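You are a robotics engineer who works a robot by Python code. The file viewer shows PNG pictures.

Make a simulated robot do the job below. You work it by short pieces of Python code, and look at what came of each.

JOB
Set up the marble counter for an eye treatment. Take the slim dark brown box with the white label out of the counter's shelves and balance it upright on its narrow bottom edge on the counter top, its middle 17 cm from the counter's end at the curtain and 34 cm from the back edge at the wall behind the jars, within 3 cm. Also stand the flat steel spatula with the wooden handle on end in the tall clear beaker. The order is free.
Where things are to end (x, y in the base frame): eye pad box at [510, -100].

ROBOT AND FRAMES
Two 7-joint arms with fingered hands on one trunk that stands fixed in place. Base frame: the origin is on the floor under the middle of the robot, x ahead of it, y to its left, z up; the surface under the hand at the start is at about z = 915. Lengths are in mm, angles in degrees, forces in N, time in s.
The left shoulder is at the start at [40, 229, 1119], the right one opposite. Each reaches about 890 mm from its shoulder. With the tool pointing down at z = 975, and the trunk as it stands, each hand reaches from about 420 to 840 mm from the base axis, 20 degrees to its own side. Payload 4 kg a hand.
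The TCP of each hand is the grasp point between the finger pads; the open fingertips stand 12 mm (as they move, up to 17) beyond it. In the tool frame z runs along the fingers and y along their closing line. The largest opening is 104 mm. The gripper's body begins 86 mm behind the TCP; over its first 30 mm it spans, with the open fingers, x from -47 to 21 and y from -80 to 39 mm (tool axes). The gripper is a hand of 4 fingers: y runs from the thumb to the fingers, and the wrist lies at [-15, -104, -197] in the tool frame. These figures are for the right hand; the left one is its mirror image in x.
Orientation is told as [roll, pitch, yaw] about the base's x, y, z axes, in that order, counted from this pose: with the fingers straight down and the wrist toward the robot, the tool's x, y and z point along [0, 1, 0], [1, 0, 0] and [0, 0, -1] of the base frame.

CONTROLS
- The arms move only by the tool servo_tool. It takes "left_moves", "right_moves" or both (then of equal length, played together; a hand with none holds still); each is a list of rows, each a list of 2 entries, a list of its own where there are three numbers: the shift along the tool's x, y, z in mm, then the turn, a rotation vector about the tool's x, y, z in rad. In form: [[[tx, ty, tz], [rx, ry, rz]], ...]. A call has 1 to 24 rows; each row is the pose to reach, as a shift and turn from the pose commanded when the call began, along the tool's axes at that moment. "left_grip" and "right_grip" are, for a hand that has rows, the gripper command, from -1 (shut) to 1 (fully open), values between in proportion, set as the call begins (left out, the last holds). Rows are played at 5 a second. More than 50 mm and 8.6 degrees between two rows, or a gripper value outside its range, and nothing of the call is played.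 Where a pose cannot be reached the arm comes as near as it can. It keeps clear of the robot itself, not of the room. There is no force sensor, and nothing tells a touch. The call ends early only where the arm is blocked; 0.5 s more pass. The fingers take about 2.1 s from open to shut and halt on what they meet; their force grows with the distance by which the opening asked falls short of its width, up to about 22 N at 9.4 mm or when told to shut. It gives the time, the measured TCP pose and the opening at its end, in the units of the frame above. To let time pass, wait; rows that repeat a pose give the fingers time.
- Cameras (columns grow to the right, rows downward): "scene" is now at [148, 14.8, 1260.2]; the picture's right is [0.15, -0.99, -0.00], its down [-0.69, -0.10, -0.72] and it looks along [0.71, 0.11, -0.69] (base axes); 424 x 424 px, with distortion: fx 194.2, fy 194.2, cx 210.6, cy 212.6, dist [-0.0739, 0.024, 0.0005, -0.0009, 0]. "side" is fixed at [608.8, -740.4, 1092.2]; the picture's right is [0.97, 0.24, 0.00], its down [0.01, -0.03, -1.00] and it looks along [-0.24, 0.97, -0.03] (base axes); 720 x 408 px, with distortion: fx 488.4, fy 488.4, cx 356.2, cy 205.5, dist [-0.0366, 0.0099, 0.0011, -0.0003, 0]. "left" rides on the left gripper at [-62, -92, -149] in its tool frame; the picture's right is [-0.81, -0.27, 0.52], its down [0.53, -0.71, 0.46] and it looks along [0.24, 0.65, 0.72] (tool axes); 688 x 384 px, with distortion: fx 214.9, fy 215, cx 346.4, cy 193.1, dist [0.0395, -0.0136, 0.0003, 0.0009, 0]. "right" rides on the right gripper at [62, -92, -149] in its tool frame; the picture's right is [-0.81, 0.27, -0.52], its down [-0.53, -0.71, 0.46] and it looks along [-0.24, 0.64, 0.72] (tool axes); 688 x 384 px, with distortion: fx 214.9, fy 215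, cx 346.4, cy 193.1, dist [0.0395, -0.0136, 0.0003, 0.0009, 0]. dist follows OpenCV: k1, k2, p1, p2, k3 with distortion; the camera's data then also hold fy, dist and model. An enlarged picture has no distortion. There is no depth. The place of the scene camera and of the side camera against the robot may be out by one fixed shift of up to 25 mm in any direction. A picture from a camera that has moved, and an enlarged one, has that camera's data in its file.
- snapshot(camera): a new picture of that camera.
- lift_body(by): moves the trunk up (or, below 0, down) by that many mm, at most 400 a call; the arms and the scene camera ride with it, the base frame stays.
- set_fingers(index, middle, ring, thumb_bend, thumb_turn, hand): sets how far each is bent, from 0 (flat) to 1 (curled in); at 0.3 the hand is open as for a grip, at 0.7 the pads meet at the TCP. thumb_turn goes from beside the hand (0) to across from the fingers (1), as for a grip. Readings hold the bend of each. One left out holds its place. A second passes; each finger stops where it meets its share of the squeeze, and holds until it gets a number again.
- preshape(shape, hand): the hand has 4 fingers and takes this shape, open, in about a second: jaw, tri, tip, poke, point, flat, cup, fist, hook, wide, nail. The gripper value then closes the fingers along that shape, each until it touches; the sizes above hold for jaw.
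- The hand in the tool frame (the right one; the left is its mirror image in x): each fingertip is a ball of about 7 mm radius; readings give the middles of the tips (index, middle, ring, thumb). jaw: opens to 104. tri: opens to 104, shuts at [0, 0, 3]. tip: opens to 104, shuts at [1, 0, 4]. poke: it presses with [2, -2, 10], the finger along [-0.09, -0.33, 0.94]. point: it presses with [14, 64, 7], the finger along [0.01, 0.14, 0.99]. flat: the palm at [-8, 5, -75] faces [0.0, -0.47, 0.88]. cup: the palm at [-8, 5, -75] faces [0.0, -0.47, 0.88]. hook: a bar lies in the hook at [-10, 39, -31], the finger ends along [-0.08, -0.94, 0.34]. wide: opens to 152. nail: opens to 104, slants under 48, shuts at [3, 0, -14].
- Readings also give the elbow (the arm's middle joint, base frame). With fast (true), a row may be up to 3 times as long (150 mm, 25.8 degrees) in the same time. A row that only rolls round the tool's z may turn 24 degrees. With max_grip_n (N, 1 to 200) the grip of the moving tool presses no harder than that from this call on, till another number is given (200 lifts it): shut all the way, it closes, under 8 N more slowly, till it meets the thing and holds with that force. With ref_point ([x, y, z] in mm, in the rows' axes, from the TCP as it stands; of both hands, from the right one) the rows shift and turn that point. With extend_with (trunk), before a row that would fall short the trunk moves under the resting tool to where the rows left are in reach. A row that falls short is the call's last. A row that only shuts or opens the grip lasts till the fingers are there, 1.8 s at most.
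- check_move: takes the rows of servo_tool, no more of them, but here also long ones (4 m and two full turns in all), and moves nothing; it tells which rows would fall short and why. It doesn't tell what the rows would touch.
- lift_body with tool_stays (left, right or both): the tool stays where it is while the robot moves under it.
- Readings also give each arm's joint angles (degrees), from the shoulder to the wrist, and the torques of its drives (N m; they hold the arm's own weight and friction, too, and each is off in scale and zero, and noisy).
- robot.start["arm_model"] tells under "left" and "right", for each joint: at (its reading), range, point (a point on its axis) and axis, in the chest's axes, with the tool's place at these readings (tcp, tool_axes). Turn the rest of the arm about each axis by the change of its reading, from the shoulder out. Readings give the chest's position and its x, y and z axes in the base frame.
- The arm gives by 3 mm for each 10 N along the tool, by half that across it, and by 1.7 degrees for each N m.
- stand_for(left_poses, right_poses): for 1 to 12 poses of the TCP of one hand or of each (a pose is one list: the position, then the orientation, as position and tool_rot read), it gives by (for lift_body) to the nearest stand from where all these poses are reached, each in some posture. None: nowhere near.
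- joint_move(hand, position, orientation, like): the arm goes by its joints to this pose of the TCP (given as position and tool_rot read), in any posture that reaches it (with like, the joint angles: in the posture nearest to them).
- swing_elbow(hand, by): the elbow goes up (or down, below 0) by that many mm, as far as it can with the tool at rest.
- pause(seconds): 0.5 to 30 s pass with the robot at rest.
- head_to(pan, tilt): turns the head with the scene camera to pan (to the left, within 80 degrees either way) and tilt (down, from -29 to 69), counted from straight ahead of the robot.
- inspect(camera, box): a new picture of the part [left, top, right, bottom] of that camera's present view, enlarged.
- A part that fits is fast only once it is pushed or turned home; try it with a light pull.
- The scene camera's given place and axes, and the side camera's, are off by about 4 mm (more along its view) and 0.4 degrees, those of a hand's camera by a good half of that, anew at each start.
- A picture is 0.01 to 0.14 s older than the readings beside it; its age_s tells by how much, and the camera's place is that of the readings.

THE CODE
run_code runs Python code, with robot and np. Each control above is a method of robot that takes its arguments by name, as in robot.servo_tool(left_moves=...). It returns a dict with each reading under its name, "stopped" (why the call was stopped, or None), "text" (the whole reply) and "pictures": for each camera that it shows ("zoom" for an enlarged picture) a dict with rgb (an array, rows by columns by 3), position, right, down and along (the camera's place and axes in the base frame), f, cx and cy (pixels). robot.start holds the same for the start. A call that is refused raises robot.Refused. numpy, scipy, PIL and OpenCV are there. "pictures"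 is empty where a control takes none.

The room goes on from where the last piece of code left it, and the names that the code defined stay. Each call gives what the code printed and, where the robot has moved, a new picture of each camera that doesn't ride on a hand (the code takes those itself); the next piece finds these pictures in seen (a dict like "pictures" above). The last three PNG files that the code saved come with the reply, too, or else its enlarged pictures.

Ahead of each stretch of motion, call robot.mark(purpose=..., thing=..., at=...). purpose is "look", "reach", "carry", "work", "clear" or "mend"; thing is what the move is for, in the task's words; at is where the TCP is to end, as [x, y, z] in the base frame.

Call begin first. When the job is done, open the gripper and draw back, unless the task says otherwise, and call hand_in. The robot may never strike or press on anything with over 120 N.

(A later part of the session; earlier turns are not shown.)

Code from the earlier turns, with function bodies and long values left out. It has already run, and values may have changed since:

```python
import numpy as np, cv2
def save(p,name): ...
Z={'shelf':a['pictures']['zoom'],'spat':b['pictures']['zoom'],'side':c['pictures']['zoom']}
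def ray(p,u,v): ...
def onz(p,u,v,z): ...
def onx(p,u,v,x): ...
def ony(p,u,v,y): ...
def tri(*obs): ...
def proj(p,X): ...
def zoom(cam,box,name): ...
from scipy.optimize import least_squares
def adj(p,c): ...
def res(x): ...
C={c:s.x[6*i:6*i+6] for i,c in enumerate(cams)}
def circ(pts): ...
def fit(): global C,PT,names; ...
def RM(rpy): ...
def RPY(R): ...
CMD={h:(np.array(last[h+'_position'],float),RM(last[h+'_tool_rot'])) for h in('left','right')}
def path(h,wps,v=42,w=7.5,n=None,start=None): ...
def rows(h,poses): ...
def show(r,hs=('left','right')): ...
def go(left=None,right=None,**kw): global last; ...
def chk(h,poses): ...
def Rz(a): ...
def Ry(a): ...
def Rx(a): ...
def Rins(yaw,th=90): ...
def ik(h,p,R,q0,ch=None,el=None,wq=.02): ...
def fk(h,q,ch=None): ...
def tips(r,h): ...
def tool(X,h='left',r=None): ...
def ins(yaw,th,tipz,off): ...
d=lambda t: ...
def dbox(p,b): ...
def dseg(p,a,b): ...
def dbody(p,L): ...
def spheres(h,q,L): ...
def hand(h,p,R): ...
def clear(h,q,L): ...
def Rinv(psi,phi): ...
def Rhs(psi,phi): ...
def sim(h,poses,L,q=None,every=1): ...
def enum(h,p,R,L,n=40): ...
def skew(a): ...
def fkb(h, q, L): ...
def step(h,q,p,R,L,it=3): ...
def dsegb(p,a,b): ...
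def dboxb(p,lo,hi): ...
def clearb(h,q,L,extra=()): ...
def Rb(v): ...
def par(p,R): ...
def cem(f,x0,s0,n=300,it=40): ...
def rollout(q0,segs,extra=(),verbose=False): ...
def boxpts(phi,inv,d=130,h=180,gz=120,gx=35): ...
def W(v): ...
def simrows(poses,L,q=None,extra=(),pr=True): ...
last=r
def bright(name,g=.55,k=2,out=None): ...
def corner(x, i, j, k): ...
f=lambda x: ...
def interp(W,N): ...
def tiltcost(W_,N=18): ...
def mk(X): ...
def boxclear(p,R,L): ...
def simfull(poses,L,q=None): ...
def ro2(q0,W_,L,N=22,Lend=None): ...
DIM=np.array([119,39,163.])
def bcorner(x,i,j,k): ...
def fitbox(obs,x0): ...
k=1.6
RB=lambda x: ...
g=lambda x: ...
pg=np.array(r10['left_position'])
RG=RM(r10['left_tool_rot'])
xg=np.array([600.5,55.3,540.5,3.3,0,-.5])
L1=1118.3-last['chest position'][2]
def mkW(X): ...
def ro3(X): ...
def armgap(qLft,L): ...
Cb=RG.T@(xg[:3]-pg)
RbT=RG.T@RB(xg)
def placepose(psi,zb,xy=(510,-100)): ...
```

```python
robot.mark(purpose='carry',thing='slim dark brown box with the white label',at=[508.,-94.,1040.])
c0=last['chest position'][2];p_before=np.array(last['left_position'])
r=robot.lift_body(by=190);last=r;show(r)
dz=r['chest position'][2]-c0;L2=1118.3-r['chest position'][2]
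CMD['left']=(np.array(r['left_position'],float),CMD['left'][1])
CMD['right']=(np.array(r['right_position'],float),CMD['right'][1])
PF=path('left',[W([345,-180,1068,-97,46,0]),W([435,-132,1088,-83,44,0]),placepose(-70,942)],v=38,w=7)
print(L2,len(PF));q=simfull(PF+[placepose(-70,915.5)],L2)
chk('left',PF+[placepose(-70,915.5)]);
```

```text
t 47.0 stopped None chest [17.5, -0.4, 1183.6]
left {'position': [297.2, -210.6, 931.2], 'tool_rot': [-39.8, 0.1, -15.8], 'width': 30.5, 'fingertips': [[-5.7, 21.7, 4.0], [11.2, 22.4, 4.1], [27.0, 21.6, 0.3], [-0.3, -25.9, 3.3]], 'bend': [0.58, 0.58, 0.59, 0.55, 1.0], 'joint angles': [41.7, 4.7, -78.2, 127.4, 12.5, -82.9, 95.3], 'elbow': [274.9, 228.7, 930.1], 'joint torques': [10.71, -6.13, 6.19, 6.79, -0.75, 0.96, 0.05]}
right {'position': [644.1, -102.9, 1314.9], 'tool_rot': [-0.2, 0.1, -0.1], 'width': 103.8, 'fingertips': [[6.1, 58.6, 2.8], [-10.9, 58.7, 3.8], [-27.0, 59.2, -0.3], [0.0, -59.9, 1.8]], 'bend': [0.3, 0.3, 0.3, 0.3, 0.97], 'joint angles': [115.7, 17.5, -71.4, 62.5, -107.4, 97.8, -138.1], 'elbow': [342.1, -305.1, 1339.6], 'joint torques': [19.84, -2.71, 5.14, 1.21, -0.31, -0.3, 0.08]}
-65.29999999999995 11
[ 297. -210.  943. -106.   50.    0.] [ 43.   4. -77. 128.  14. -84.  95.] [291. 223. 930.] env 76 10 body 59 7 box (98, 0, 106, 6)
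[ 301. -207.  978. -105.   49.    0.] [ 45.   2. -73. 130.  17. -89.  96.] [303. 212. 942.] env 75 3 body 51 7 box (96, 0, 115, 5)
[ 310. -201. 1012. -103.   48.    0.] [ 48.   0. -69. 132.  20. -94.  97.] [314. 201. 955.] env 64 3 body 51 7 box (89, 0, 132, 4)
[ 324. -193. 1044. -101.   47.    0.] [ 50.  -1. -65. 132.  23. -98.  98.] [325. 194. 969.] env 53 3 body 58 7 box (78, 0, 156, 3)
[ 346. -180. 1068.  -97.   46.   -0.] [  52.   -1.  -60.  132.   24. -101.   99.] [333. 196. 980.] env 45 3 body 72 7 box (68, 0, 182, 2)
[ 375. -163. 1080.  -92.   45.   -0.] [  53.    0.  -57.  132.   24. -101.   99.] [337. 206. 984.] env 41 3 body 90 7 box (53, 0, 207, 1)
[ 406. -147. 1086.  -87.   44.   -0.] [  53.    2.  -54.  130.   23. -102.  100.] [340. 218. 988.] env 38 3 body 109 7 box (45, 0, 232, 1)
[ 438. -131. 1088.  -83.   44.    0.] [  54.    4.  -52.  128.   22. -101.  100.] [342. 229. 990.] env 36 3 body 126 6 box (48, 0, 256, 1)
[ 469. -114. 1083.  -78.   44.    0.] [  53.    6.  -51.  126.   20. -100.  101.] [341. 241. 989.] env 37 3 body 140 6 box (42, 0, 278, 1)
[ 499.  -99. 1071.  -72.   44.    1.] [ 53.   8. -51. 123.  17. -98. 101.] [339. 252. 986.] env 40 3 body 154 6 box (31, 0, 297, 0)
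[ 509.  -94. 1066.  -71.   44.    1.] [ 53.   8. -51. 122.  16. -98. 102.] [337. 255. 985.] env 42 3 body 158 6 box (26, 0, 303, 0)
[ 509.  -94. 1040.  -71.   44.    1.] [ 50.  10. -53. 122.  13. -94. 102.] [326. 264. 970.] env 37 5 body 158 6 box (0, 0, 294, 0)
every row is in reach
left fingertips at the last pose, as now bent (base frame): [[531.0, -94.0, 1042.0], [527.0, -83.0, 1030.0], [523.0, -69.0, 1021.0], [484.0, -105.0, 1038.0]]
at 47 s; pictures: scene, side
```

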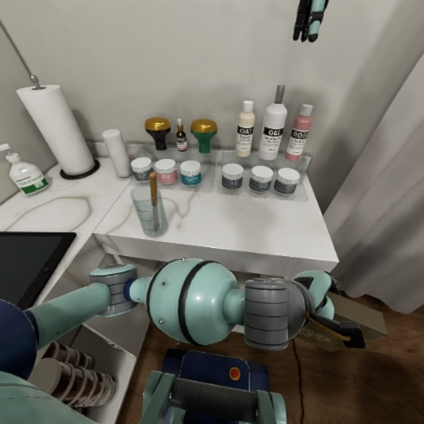

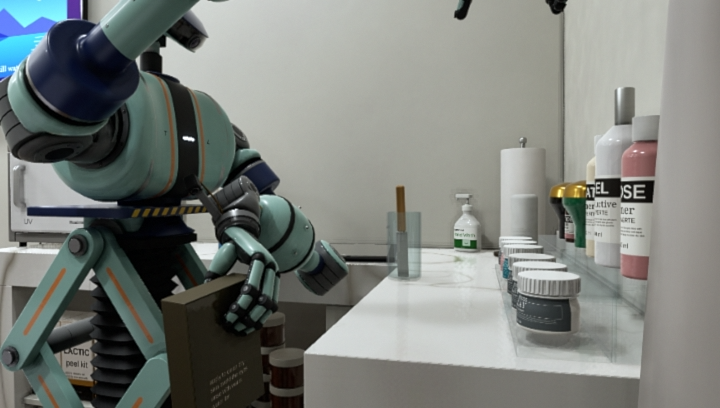

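```python
r=go(left=PF)
zoom('left',[270,140,490,384],'l13');bright('l13',.8,1.6)
zoom('side',[340,180,540,340],'d13');bright('d13',.8,1.5)
zoom('scene',[200,130,350,280],'s13');bright('s13',.8,2)
```

```text
left err [-0.1 -2.1  1.4] 0.1
t 50.2 stopped None chest [17.3, -0.5, 1183.2]
left {'position': [508.7, -96.4, 1067.5], 'tool_rot': [-45.9, -0.8, 18.5], 'width': 30.5, 'fingertips': [[-5.7, 21.7, 4.0], [11.2, 22.4, 4.1], [27.0, 21.6, 0.3], [-0.3, -25.9, 3.3]], 'bend': [0.58, 0.58, 0.59, 0.55, 1.0], 'joint angles': [61.3, 13.9, -59.7, 122.6, 22.1, -94.3, 112.3], 'elbow': [346.5, 285.4, 1036.2], 'joint torques': [15.66, -2.25, 7.26, 3.4, -1.13, 0.88, 0.06]}
at 50 s; pictures: scene, side, l13.png, d13.png, s13.png
```

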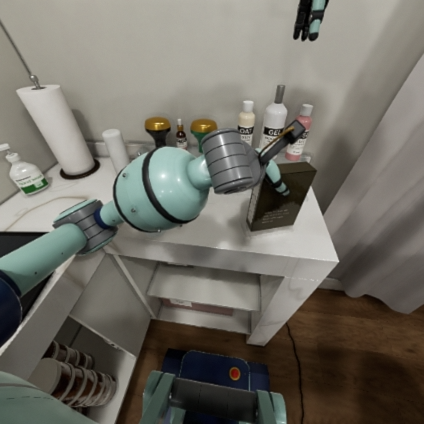

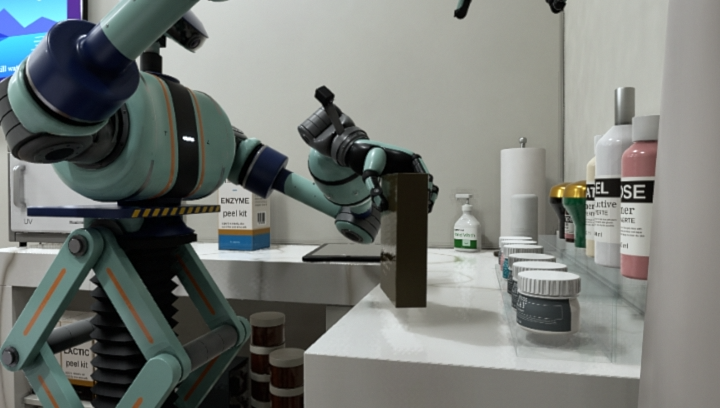

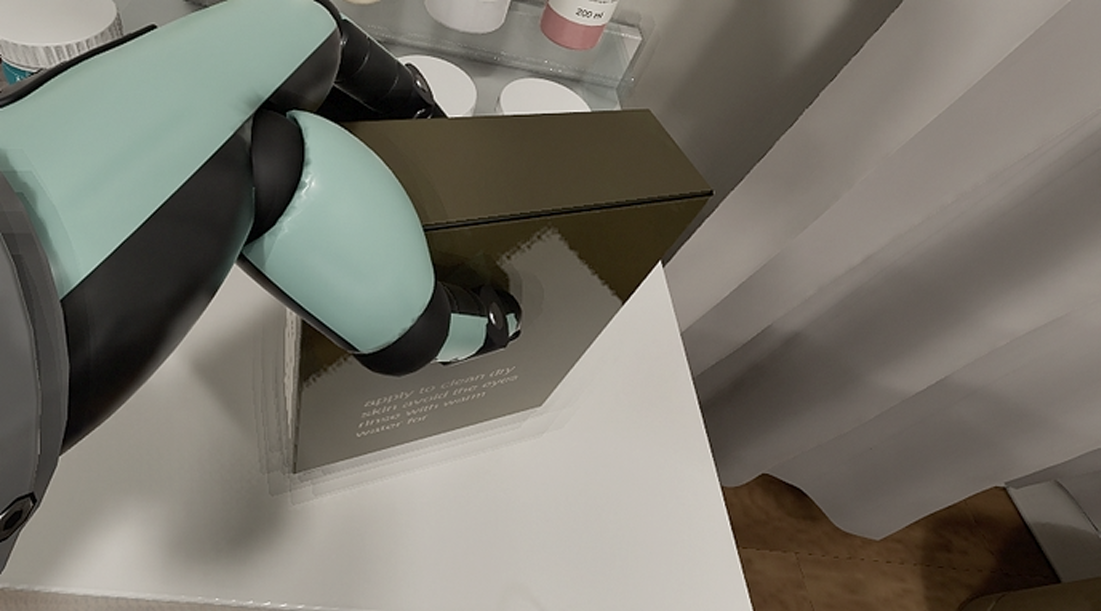

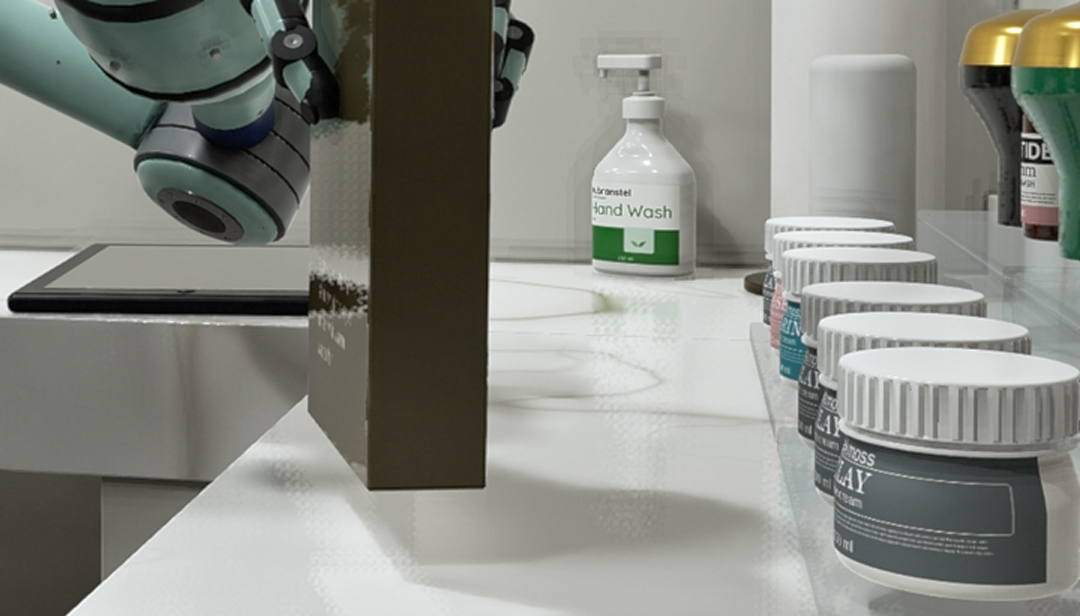

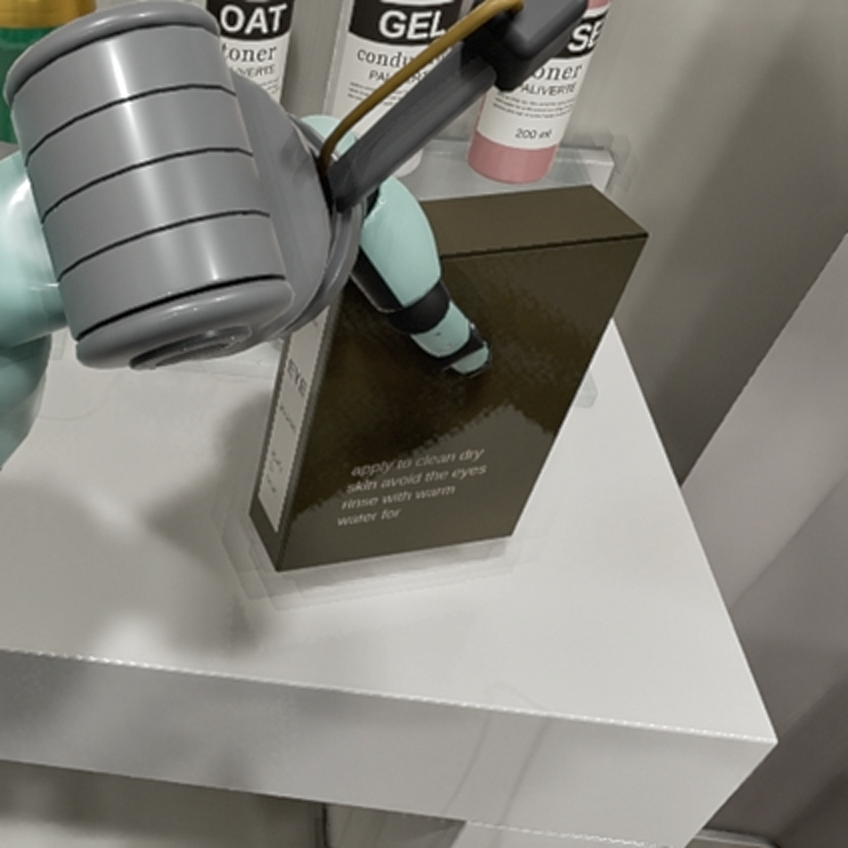

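```python
l13=adj(Z['l13'],C['l']);d13=adj(Z['d13'],C['d']);s13=adj(Z['s13'],C['s'])
zoom('side',[365,160,445,320],'d14');d14=adj(Z['d14'],C['d']);bright('d14',.8,1.5)
obs=[(l13,(1,1,1),650/k,109/k),(l13,(1,0,1),714/k,193/k),(l13,(1,0,0),544/k,405/k),(l13,(0,0,0),295/k,473/k),
(d13,(1,0,0),367/1.5,490/1.5),(d13,(1,1,0),485/1.5,488/1.5),(d13,(0,0,0),308/1.5,411/1.5),
(s13,(1,1,1),591/2,184/2),(s13,(1,0,1),649/2,235/2),(s13,(1,0,0),511/2,535/2),(s13,(0,0,0),278/2,571/2),(s13,(0,1,0),248/2,516/2)]
def g(x):
    global DIM
    DIM=x[6:];return np.concatenate([(proj(p,bcorner(x[:6],*c))[0]-[u,v]) for p,c,u,v in obs])
s=least_squares(g,[510,-100,1024,-70,0,0,119,39,163]);x13=s.x[:6];DIM=s.x[6:];print(s.x,np.round(s.fun,1))
print([np.round(bcorner(x13,i,j,0),1).tolist() for i in(0,1) for j in (0,1)])
print('counter end',onz(s13,776/2,741/2,915.5),onz(s13,612/2,322/2,915.5),onz(l13,660/k,262/k,915.5),onz(l13,748/k,600/k,915.5))
q=simfull([CMD['left'],(CMD['left'][0]-[0,0,28],CMD['left'][1])],L2)
```

```text
[ 507.8  -99.1 1025.8  -70.     1.    -0.8  118.6   38.   163. ] [ 0.3 -0.3  1.5 -1.1  0.   0.5  0.1  0.7  0.6 -0.4 -0.2 -0.2  0.4  0.4
 -0.9  1.7 -1.1  0.8 -0.1  0.5 -0.7  0.5  0.5 -1. ]
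[[468.2, -48.9, 945.7], [503.9, -35.9, 945.1], [508.7, -160.3, 943.6], [544.4, -147.3, 943.0]]
counter end [ 429.  -267.1  915.5] [ 736.1 -267.4  915.5] [ 629.5 -265.   915.5] [ 443.4 -264.   915.5]
[ 509.  -94. 1066.  -71.   44.    1.] [ 61.  14. -60. 122.  22. -94. 112.] [ 359.  288. 1028.] env 34 3 body 165 6 box (26, 0, 303, 0)
[ 509.  -94. 1038.  -71.   44.    1.] [ 58.  15. -62. 122.  19. -91. 113.] [ 349.  295. 1013.] env 31 5 body 164 6 box (-2, 0, 294, 0)
at 50 s; pictures: d14.png
```

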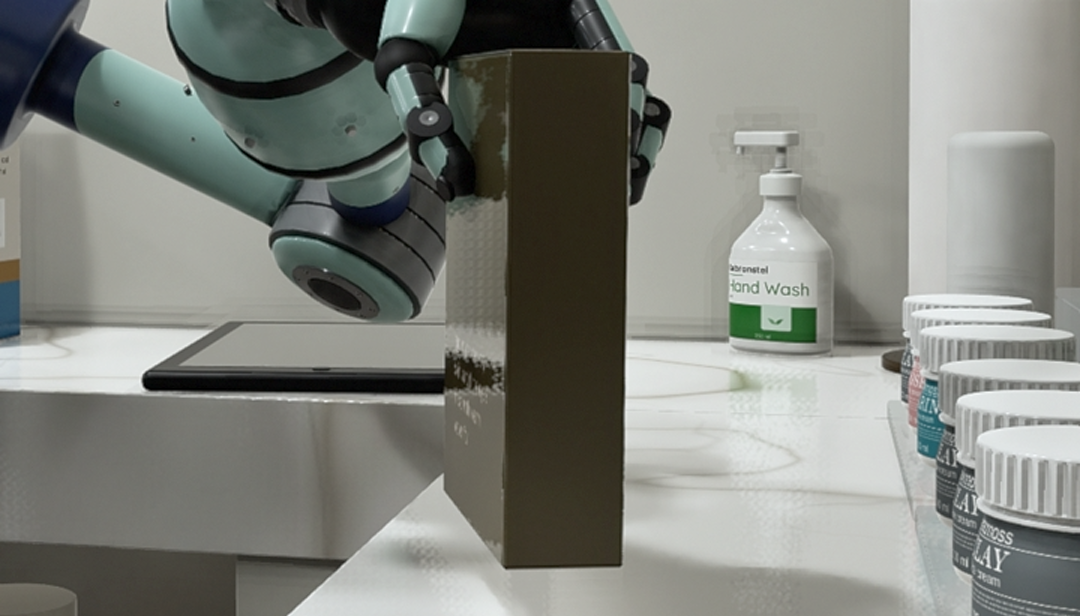

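```python
dR=Rz(x13[3])@RB(x13).T;p0,Rc=CMD['left'];Rn=dR@Rc
def at(zb): return np.array([510,-99.3,zb+81.5])+dR@(p0-x13[:3]),Rn
robot.mark(purpose='carry',thing='slim dark brown box with the white label',at=[float(v) for v in at(915)[0]])
r=go(left=[at(z) for z in (939,930,922,917.5,915,914.6)])
zoom('side',[365,180,445,335],'d15');bright('d15',.8,1.5)
zoom('scene',[200,130,350,280],'s15');bright('s15',.8,2)
```

```text
left err [-0.7 -0.   3.6] 0.33
t 51.6 stopped None chest [15.6, 0.3, 1183.2]
left {'position': [509.4, -94.1, 1039.9], 'tool_rot': [-47.2, -1.6, 18.5], 'width': 30.8, 'fingertips': [[-5.7, 21.7, 4.0], [11.2, 22.4, 4.1], [27.0, 21.6, 0.3], [-0.3, -25.9, 3.3]], 'bend': [0.58, 0.58, 0.59, 0.55, 1.0], 'joint angles': [58.0, 16.2, -62.4, 123.2, 17.6, -89.8, 113.5], 'elbow': [332.9, 299.9, 1015.1], 'joint torques': [13.19, -0.67, 5.82, 2.83, -0.52, 0.5, -0.09]}
at 52 s; pictures: scene, side, d15.png, s15.png
```

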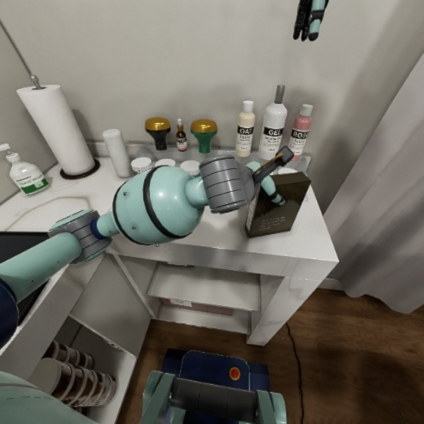

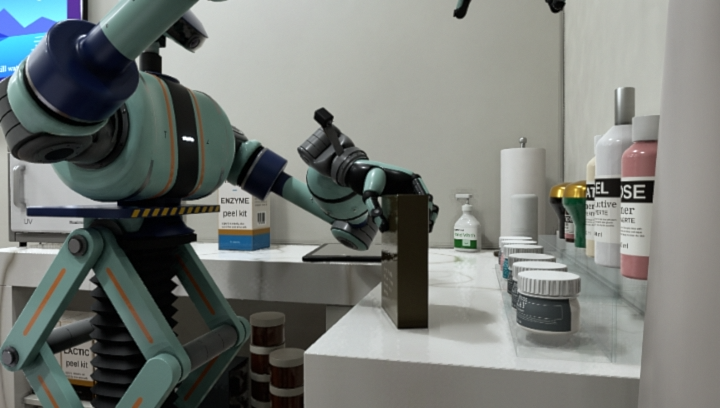

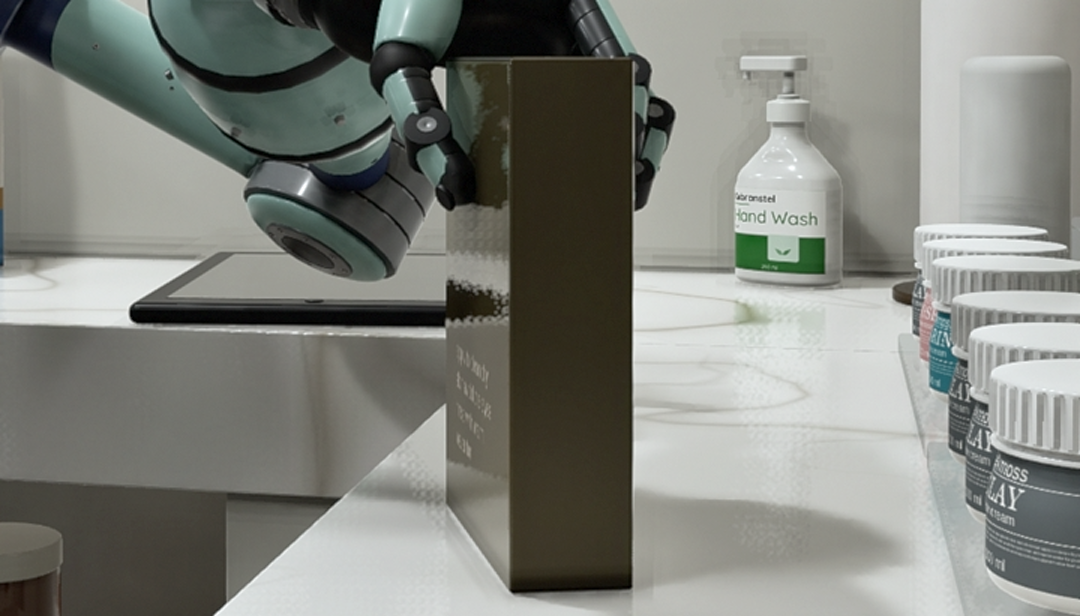

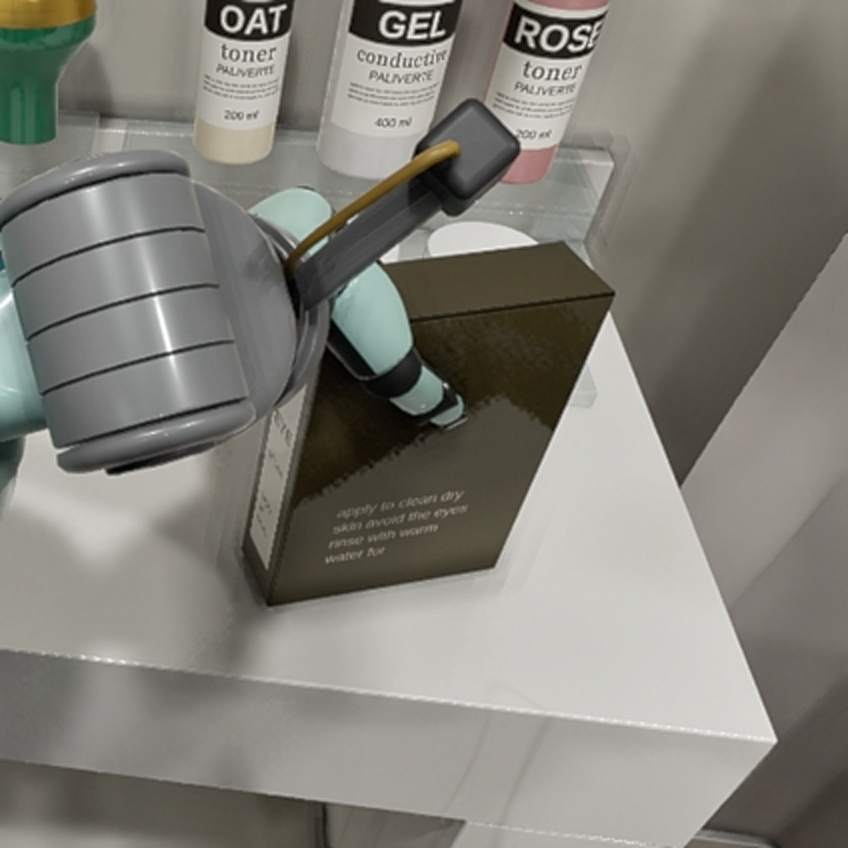

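```python
pp,Rp=CMD['left']
robot.mark(purpose='clear',thing='slim dark brown box with the white label',at=[470.,-15.,1190.])
r=go(left=[(pp+[0,0,1.],Rp)],left_grip=0.55)
zoom('side',[365,180,445,335],'d15');bright('d15',.8,1.5)
bk=-Rp[:,2]*[1,1,0];bk/=np.linalg.norm(bk)
PG=path('left',[(pp+bk*30+[0,0,55],Rp),(pp+bk*55+[0,0,110],Rp),(np.array([470.,-15,1190]),Rinv(-78,52))],v=34)
print(len(PG));q=simrows(PG,L2);print(armgap(q,L2));chk('left',PG);
```

```text
left err [-0.6 -1.2  2.4] 0.09
t 53.3 stopped None chest [16.1, 0.3, 1183.2]
left {'position': [509.5, -95.3, 1039.7], 'tool_rot': [-46.9, -1.5, 18.6], 'width': 80.3, 'fingertips': [[-6.1, 47.6, 3.6], [11.1, 46.9, 3.9], [27.9, 48.7, -0.4], [0.1, -48.2, 2.7]], 'bend': [0.39, 0.39, 0.39, 0.39, 0.99], 'joint angles': [58.0, 16.0, -62.4, 123.0, 17.6, -89.9, 113.4], 'elbow': [337.1, 296.4, 1018.3], 'joint torques': [14.7, -1.17, 6.86, 3.83, -0.92, 0.74, -0.05]}
7
[ 508.  -89. 1047.  -70.   43.    2.] [ 59.  16. -62. 124.  19. -91. 113.] [ 349.  301. 1016.] env 32 5 body 163 6
[ 503.  -74. 1075.  -70.   43.    2.] [ 61.  17. -58. 126.  23. -94. 112.] [ 355.  308. 1029.] env 42 5 body 160 6
[ 498.  -60. 1104.  -70.   43.    2.] [ 64.  18. -55. 128.  27. -97. 112.] [ 361.  312. 1045.] env 48 3 body 161 6
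[ 494.  -48. 1134.  -70.   43.    2.] [  66.   18.  -51.  129.   32. -100.  111.] [ 368.  314. 1063.] env 46 3 body 154 7
[ 486.  -34. 1162.  -71.   44.    2.] [  70.   19.  -47.  130.   38. -104.  110.] [ 374.  318. 1083.] env 49 3 body 142 7
[ 474.  -19. 1184.  -76.   50.    1.] [  74.   19.  -44.  128.   48. -108.  105.] [ 381.  320. 1111.] env 60 3 body 138 7
[ 470.  -15. 1190.  -78.   52.   -0.] [  76.   19.  -43.  127.   51. -109.  103.] [ 383.  321. 1119.] env 64 3 body 138 7
(139, 'kn', 'th')
every row is in reach
left fingertips at the last pose, as now bent (base frame): [[516.0, -12.0, 1191.0], [513.0, 1.0, 1181.0], [511.0, 17.0, 1174.0], [422.0, -27.0, 1188.0]]
at 53 s; pictures: scene, side, d15.png
```

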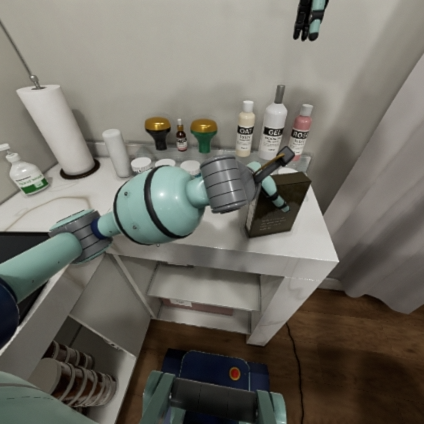

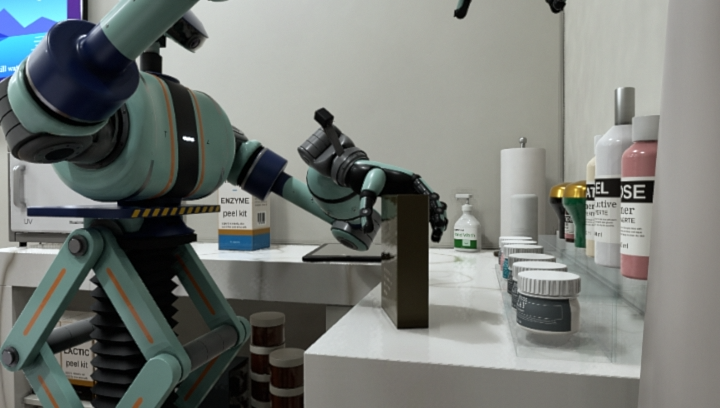

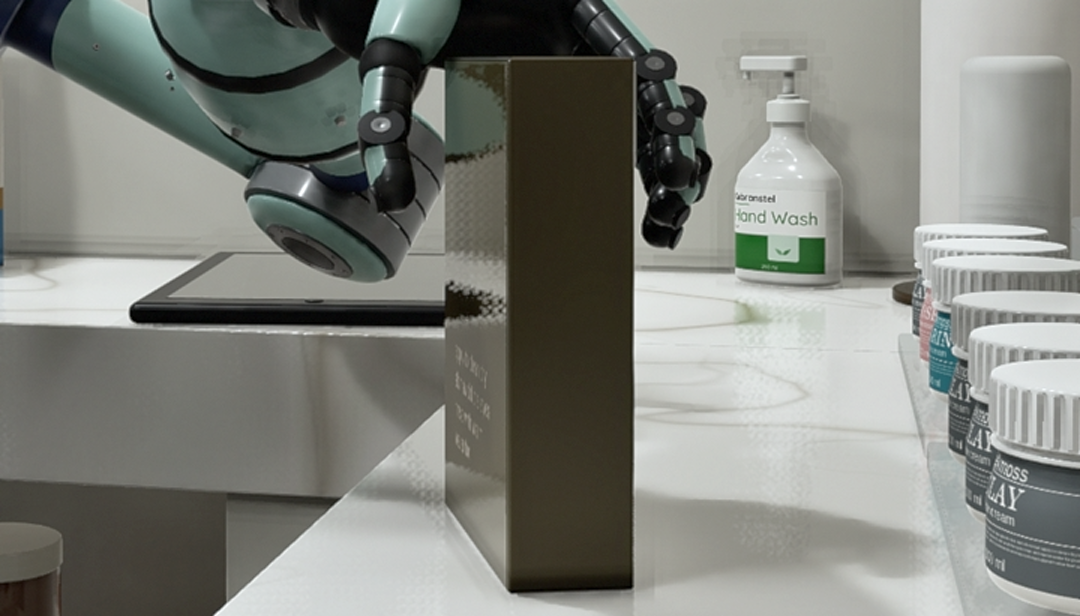

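```python
r=go(left=PG,left_grip=1)
zoom('side',[350,170,470,340],'d16');bright('d16',.8,1.5)
zoom('scene',[200,130,350,280],'s16');bright('s16',.8,2)
zoom('scene',[90,130,300,350],'s17');bright('s17',.8,2)
```

```text
left err [-2.3 -1.2  0.5] 0.2
t 55.2 stopped None chest [16.6, -0.4, 1180.3]
left {'position': [467.7, -16.2, 1190.5], 'tool_rot': [-38.0, 0.0, 11.8], 'width': 103.0, 'fingertips': [[-5.6, 56.8, 3.2], [11.5, 59.4, 3.4], [28.2, 60.2, -0.2], [-0.7, -58.8, 1.5]], 'bend': [0.31, 0.3, 0.3, 0.3, 0.97], 'joint angles': [80.7, 22.7, -47.6, 127.1, 55.3, -104.5, 107.6], 'elbow': [365.5, 342.2, 1146.1], 'joint torques': [15.53, -0.41, 6.64, -0.34, -0.85, 0.67, -0.06]}
at 55 s; pictures: scene, side, d16.png, s16.png, s17.png
```

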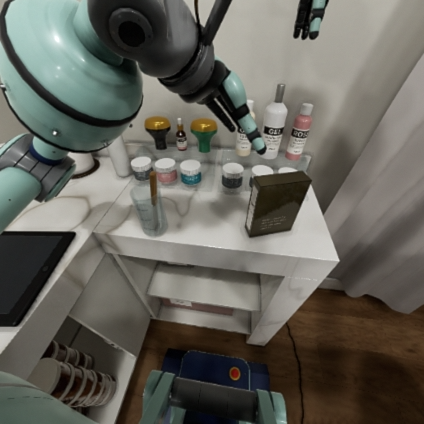

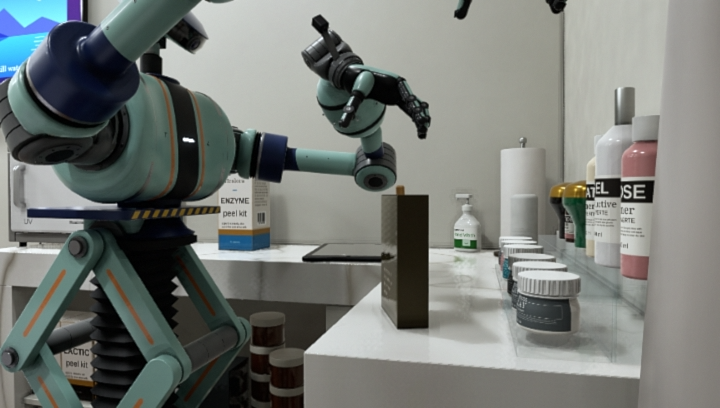

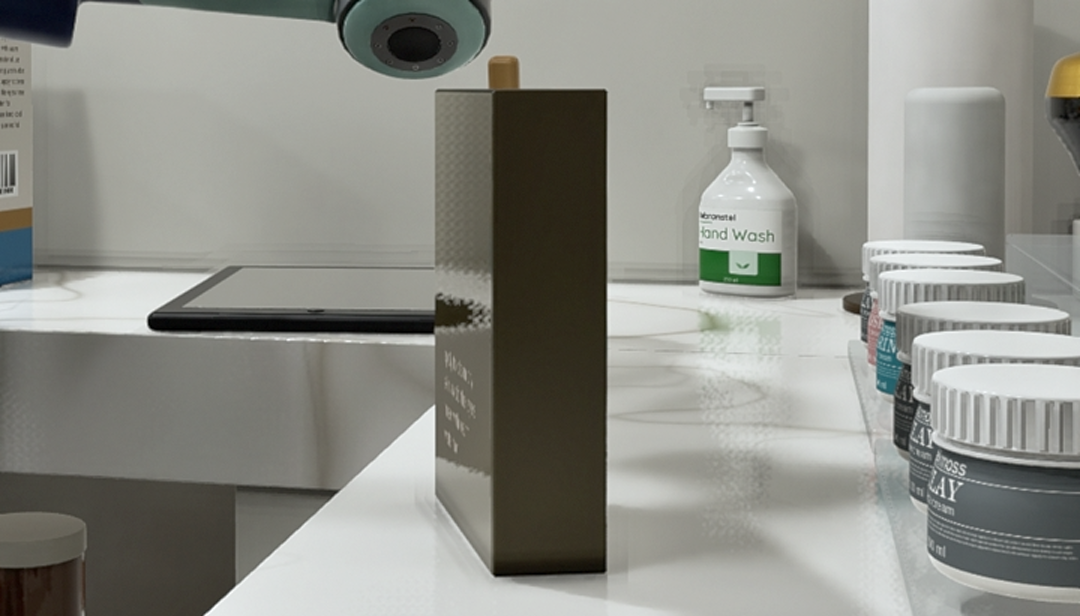

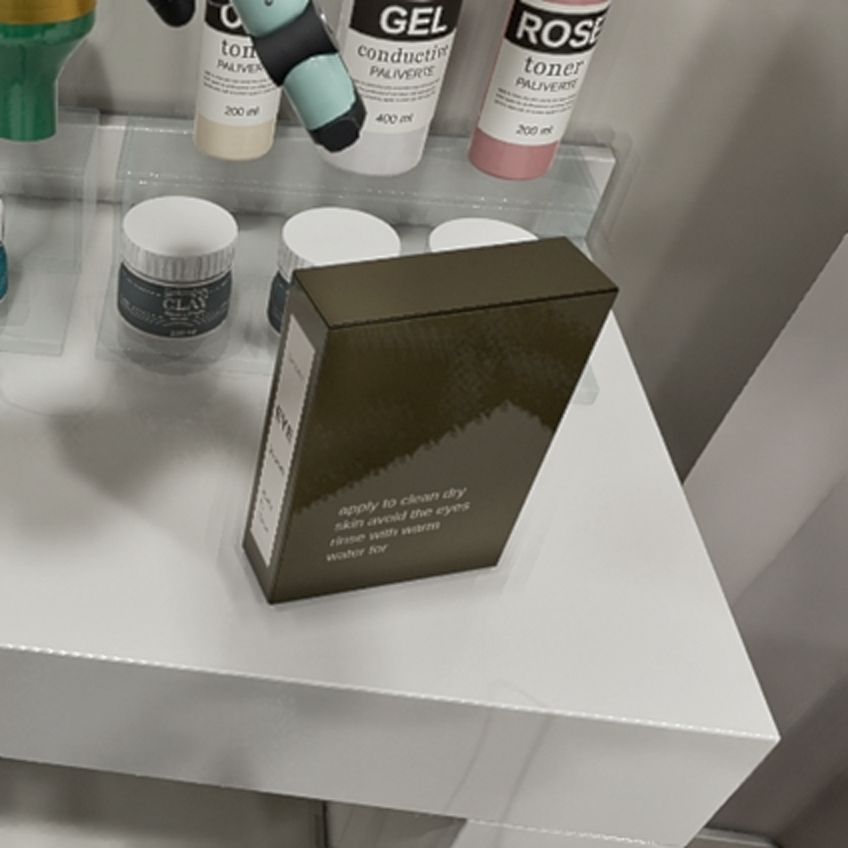

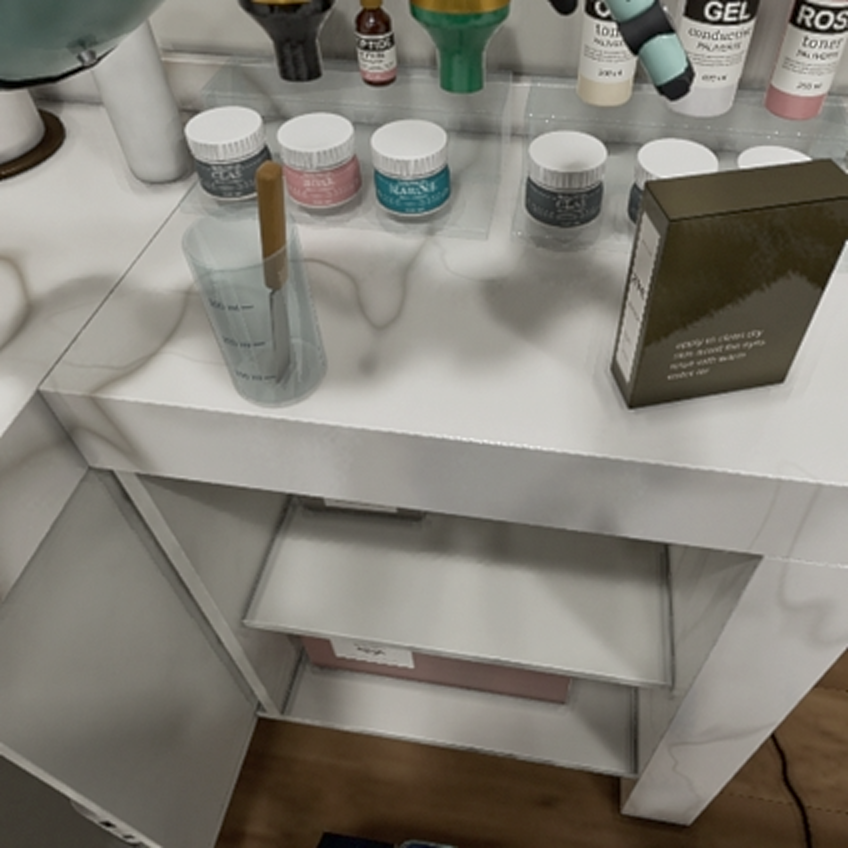

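```python
d16=adj(Z['d16'],C['d']);s16=adj(Z['s16'],C['s']);s17=adj(Z['s17'],C['s'])
obs=[(d16,(1,0,0),493/1.5,576/1.5),(d16,(1,1,0),606/1.5,573/1.5),(d16,(1,0,1),493/1.5,91/1.5),(d16,(1,1,1),607/1.5,90/1.5),(d16,(0,0,0),436/1.5,498/1.5),
(s16,(1,1,1),567/2,237/2),(s16,(1,0,1),619/2,289/2),(s16,(1,0,0),497/2,566/2),(s16,(0,0,0),272/2,604/2),(s16,(0,1,1),294/2,269/2),(s16,(0,0,1),329/2,327/2)]
s=least_squares(g,np.r_[510,-100,997,-70,0,0,DIM]);print(s.x,np.abs(s.fun).max())
e=onz(s16,779/2,738/2,915.5);print('from end',s.x[1]-e[1],'corner',e,'upstand foot',onz(s16,590/2,222/2,915.5))
print('beaker base',circ([onz(s17,u/2,v/2,915.5) for u,v in [(236,392),(255,405),(280,407),(310,396),(326,372)]]),'spatula top',tri((s17,268/2,168/2),(d16,504/1.5,57/1.5)))
```

```text
[509.  -98.8 998.7 -70.4  -0.3  -0.1 118.4  38.8 163.7] 0.9943495030861413
from end 168.57089319117986 corner [ 429.3 -267.3  915.5] upstand foot [ 856.2 -278.1  915.5]
beaker base (array([470. , 205.6]), np.float64(33.91132697693769), np.float64(0.42453899983246846)) spatula top (array([ 464.2,  173.5, 1097.2]), [0.1, 0.1])
at 55 s; pictures: none, as the robot has not moved
```

Request:
hand_in()

```text
Handed in.
```

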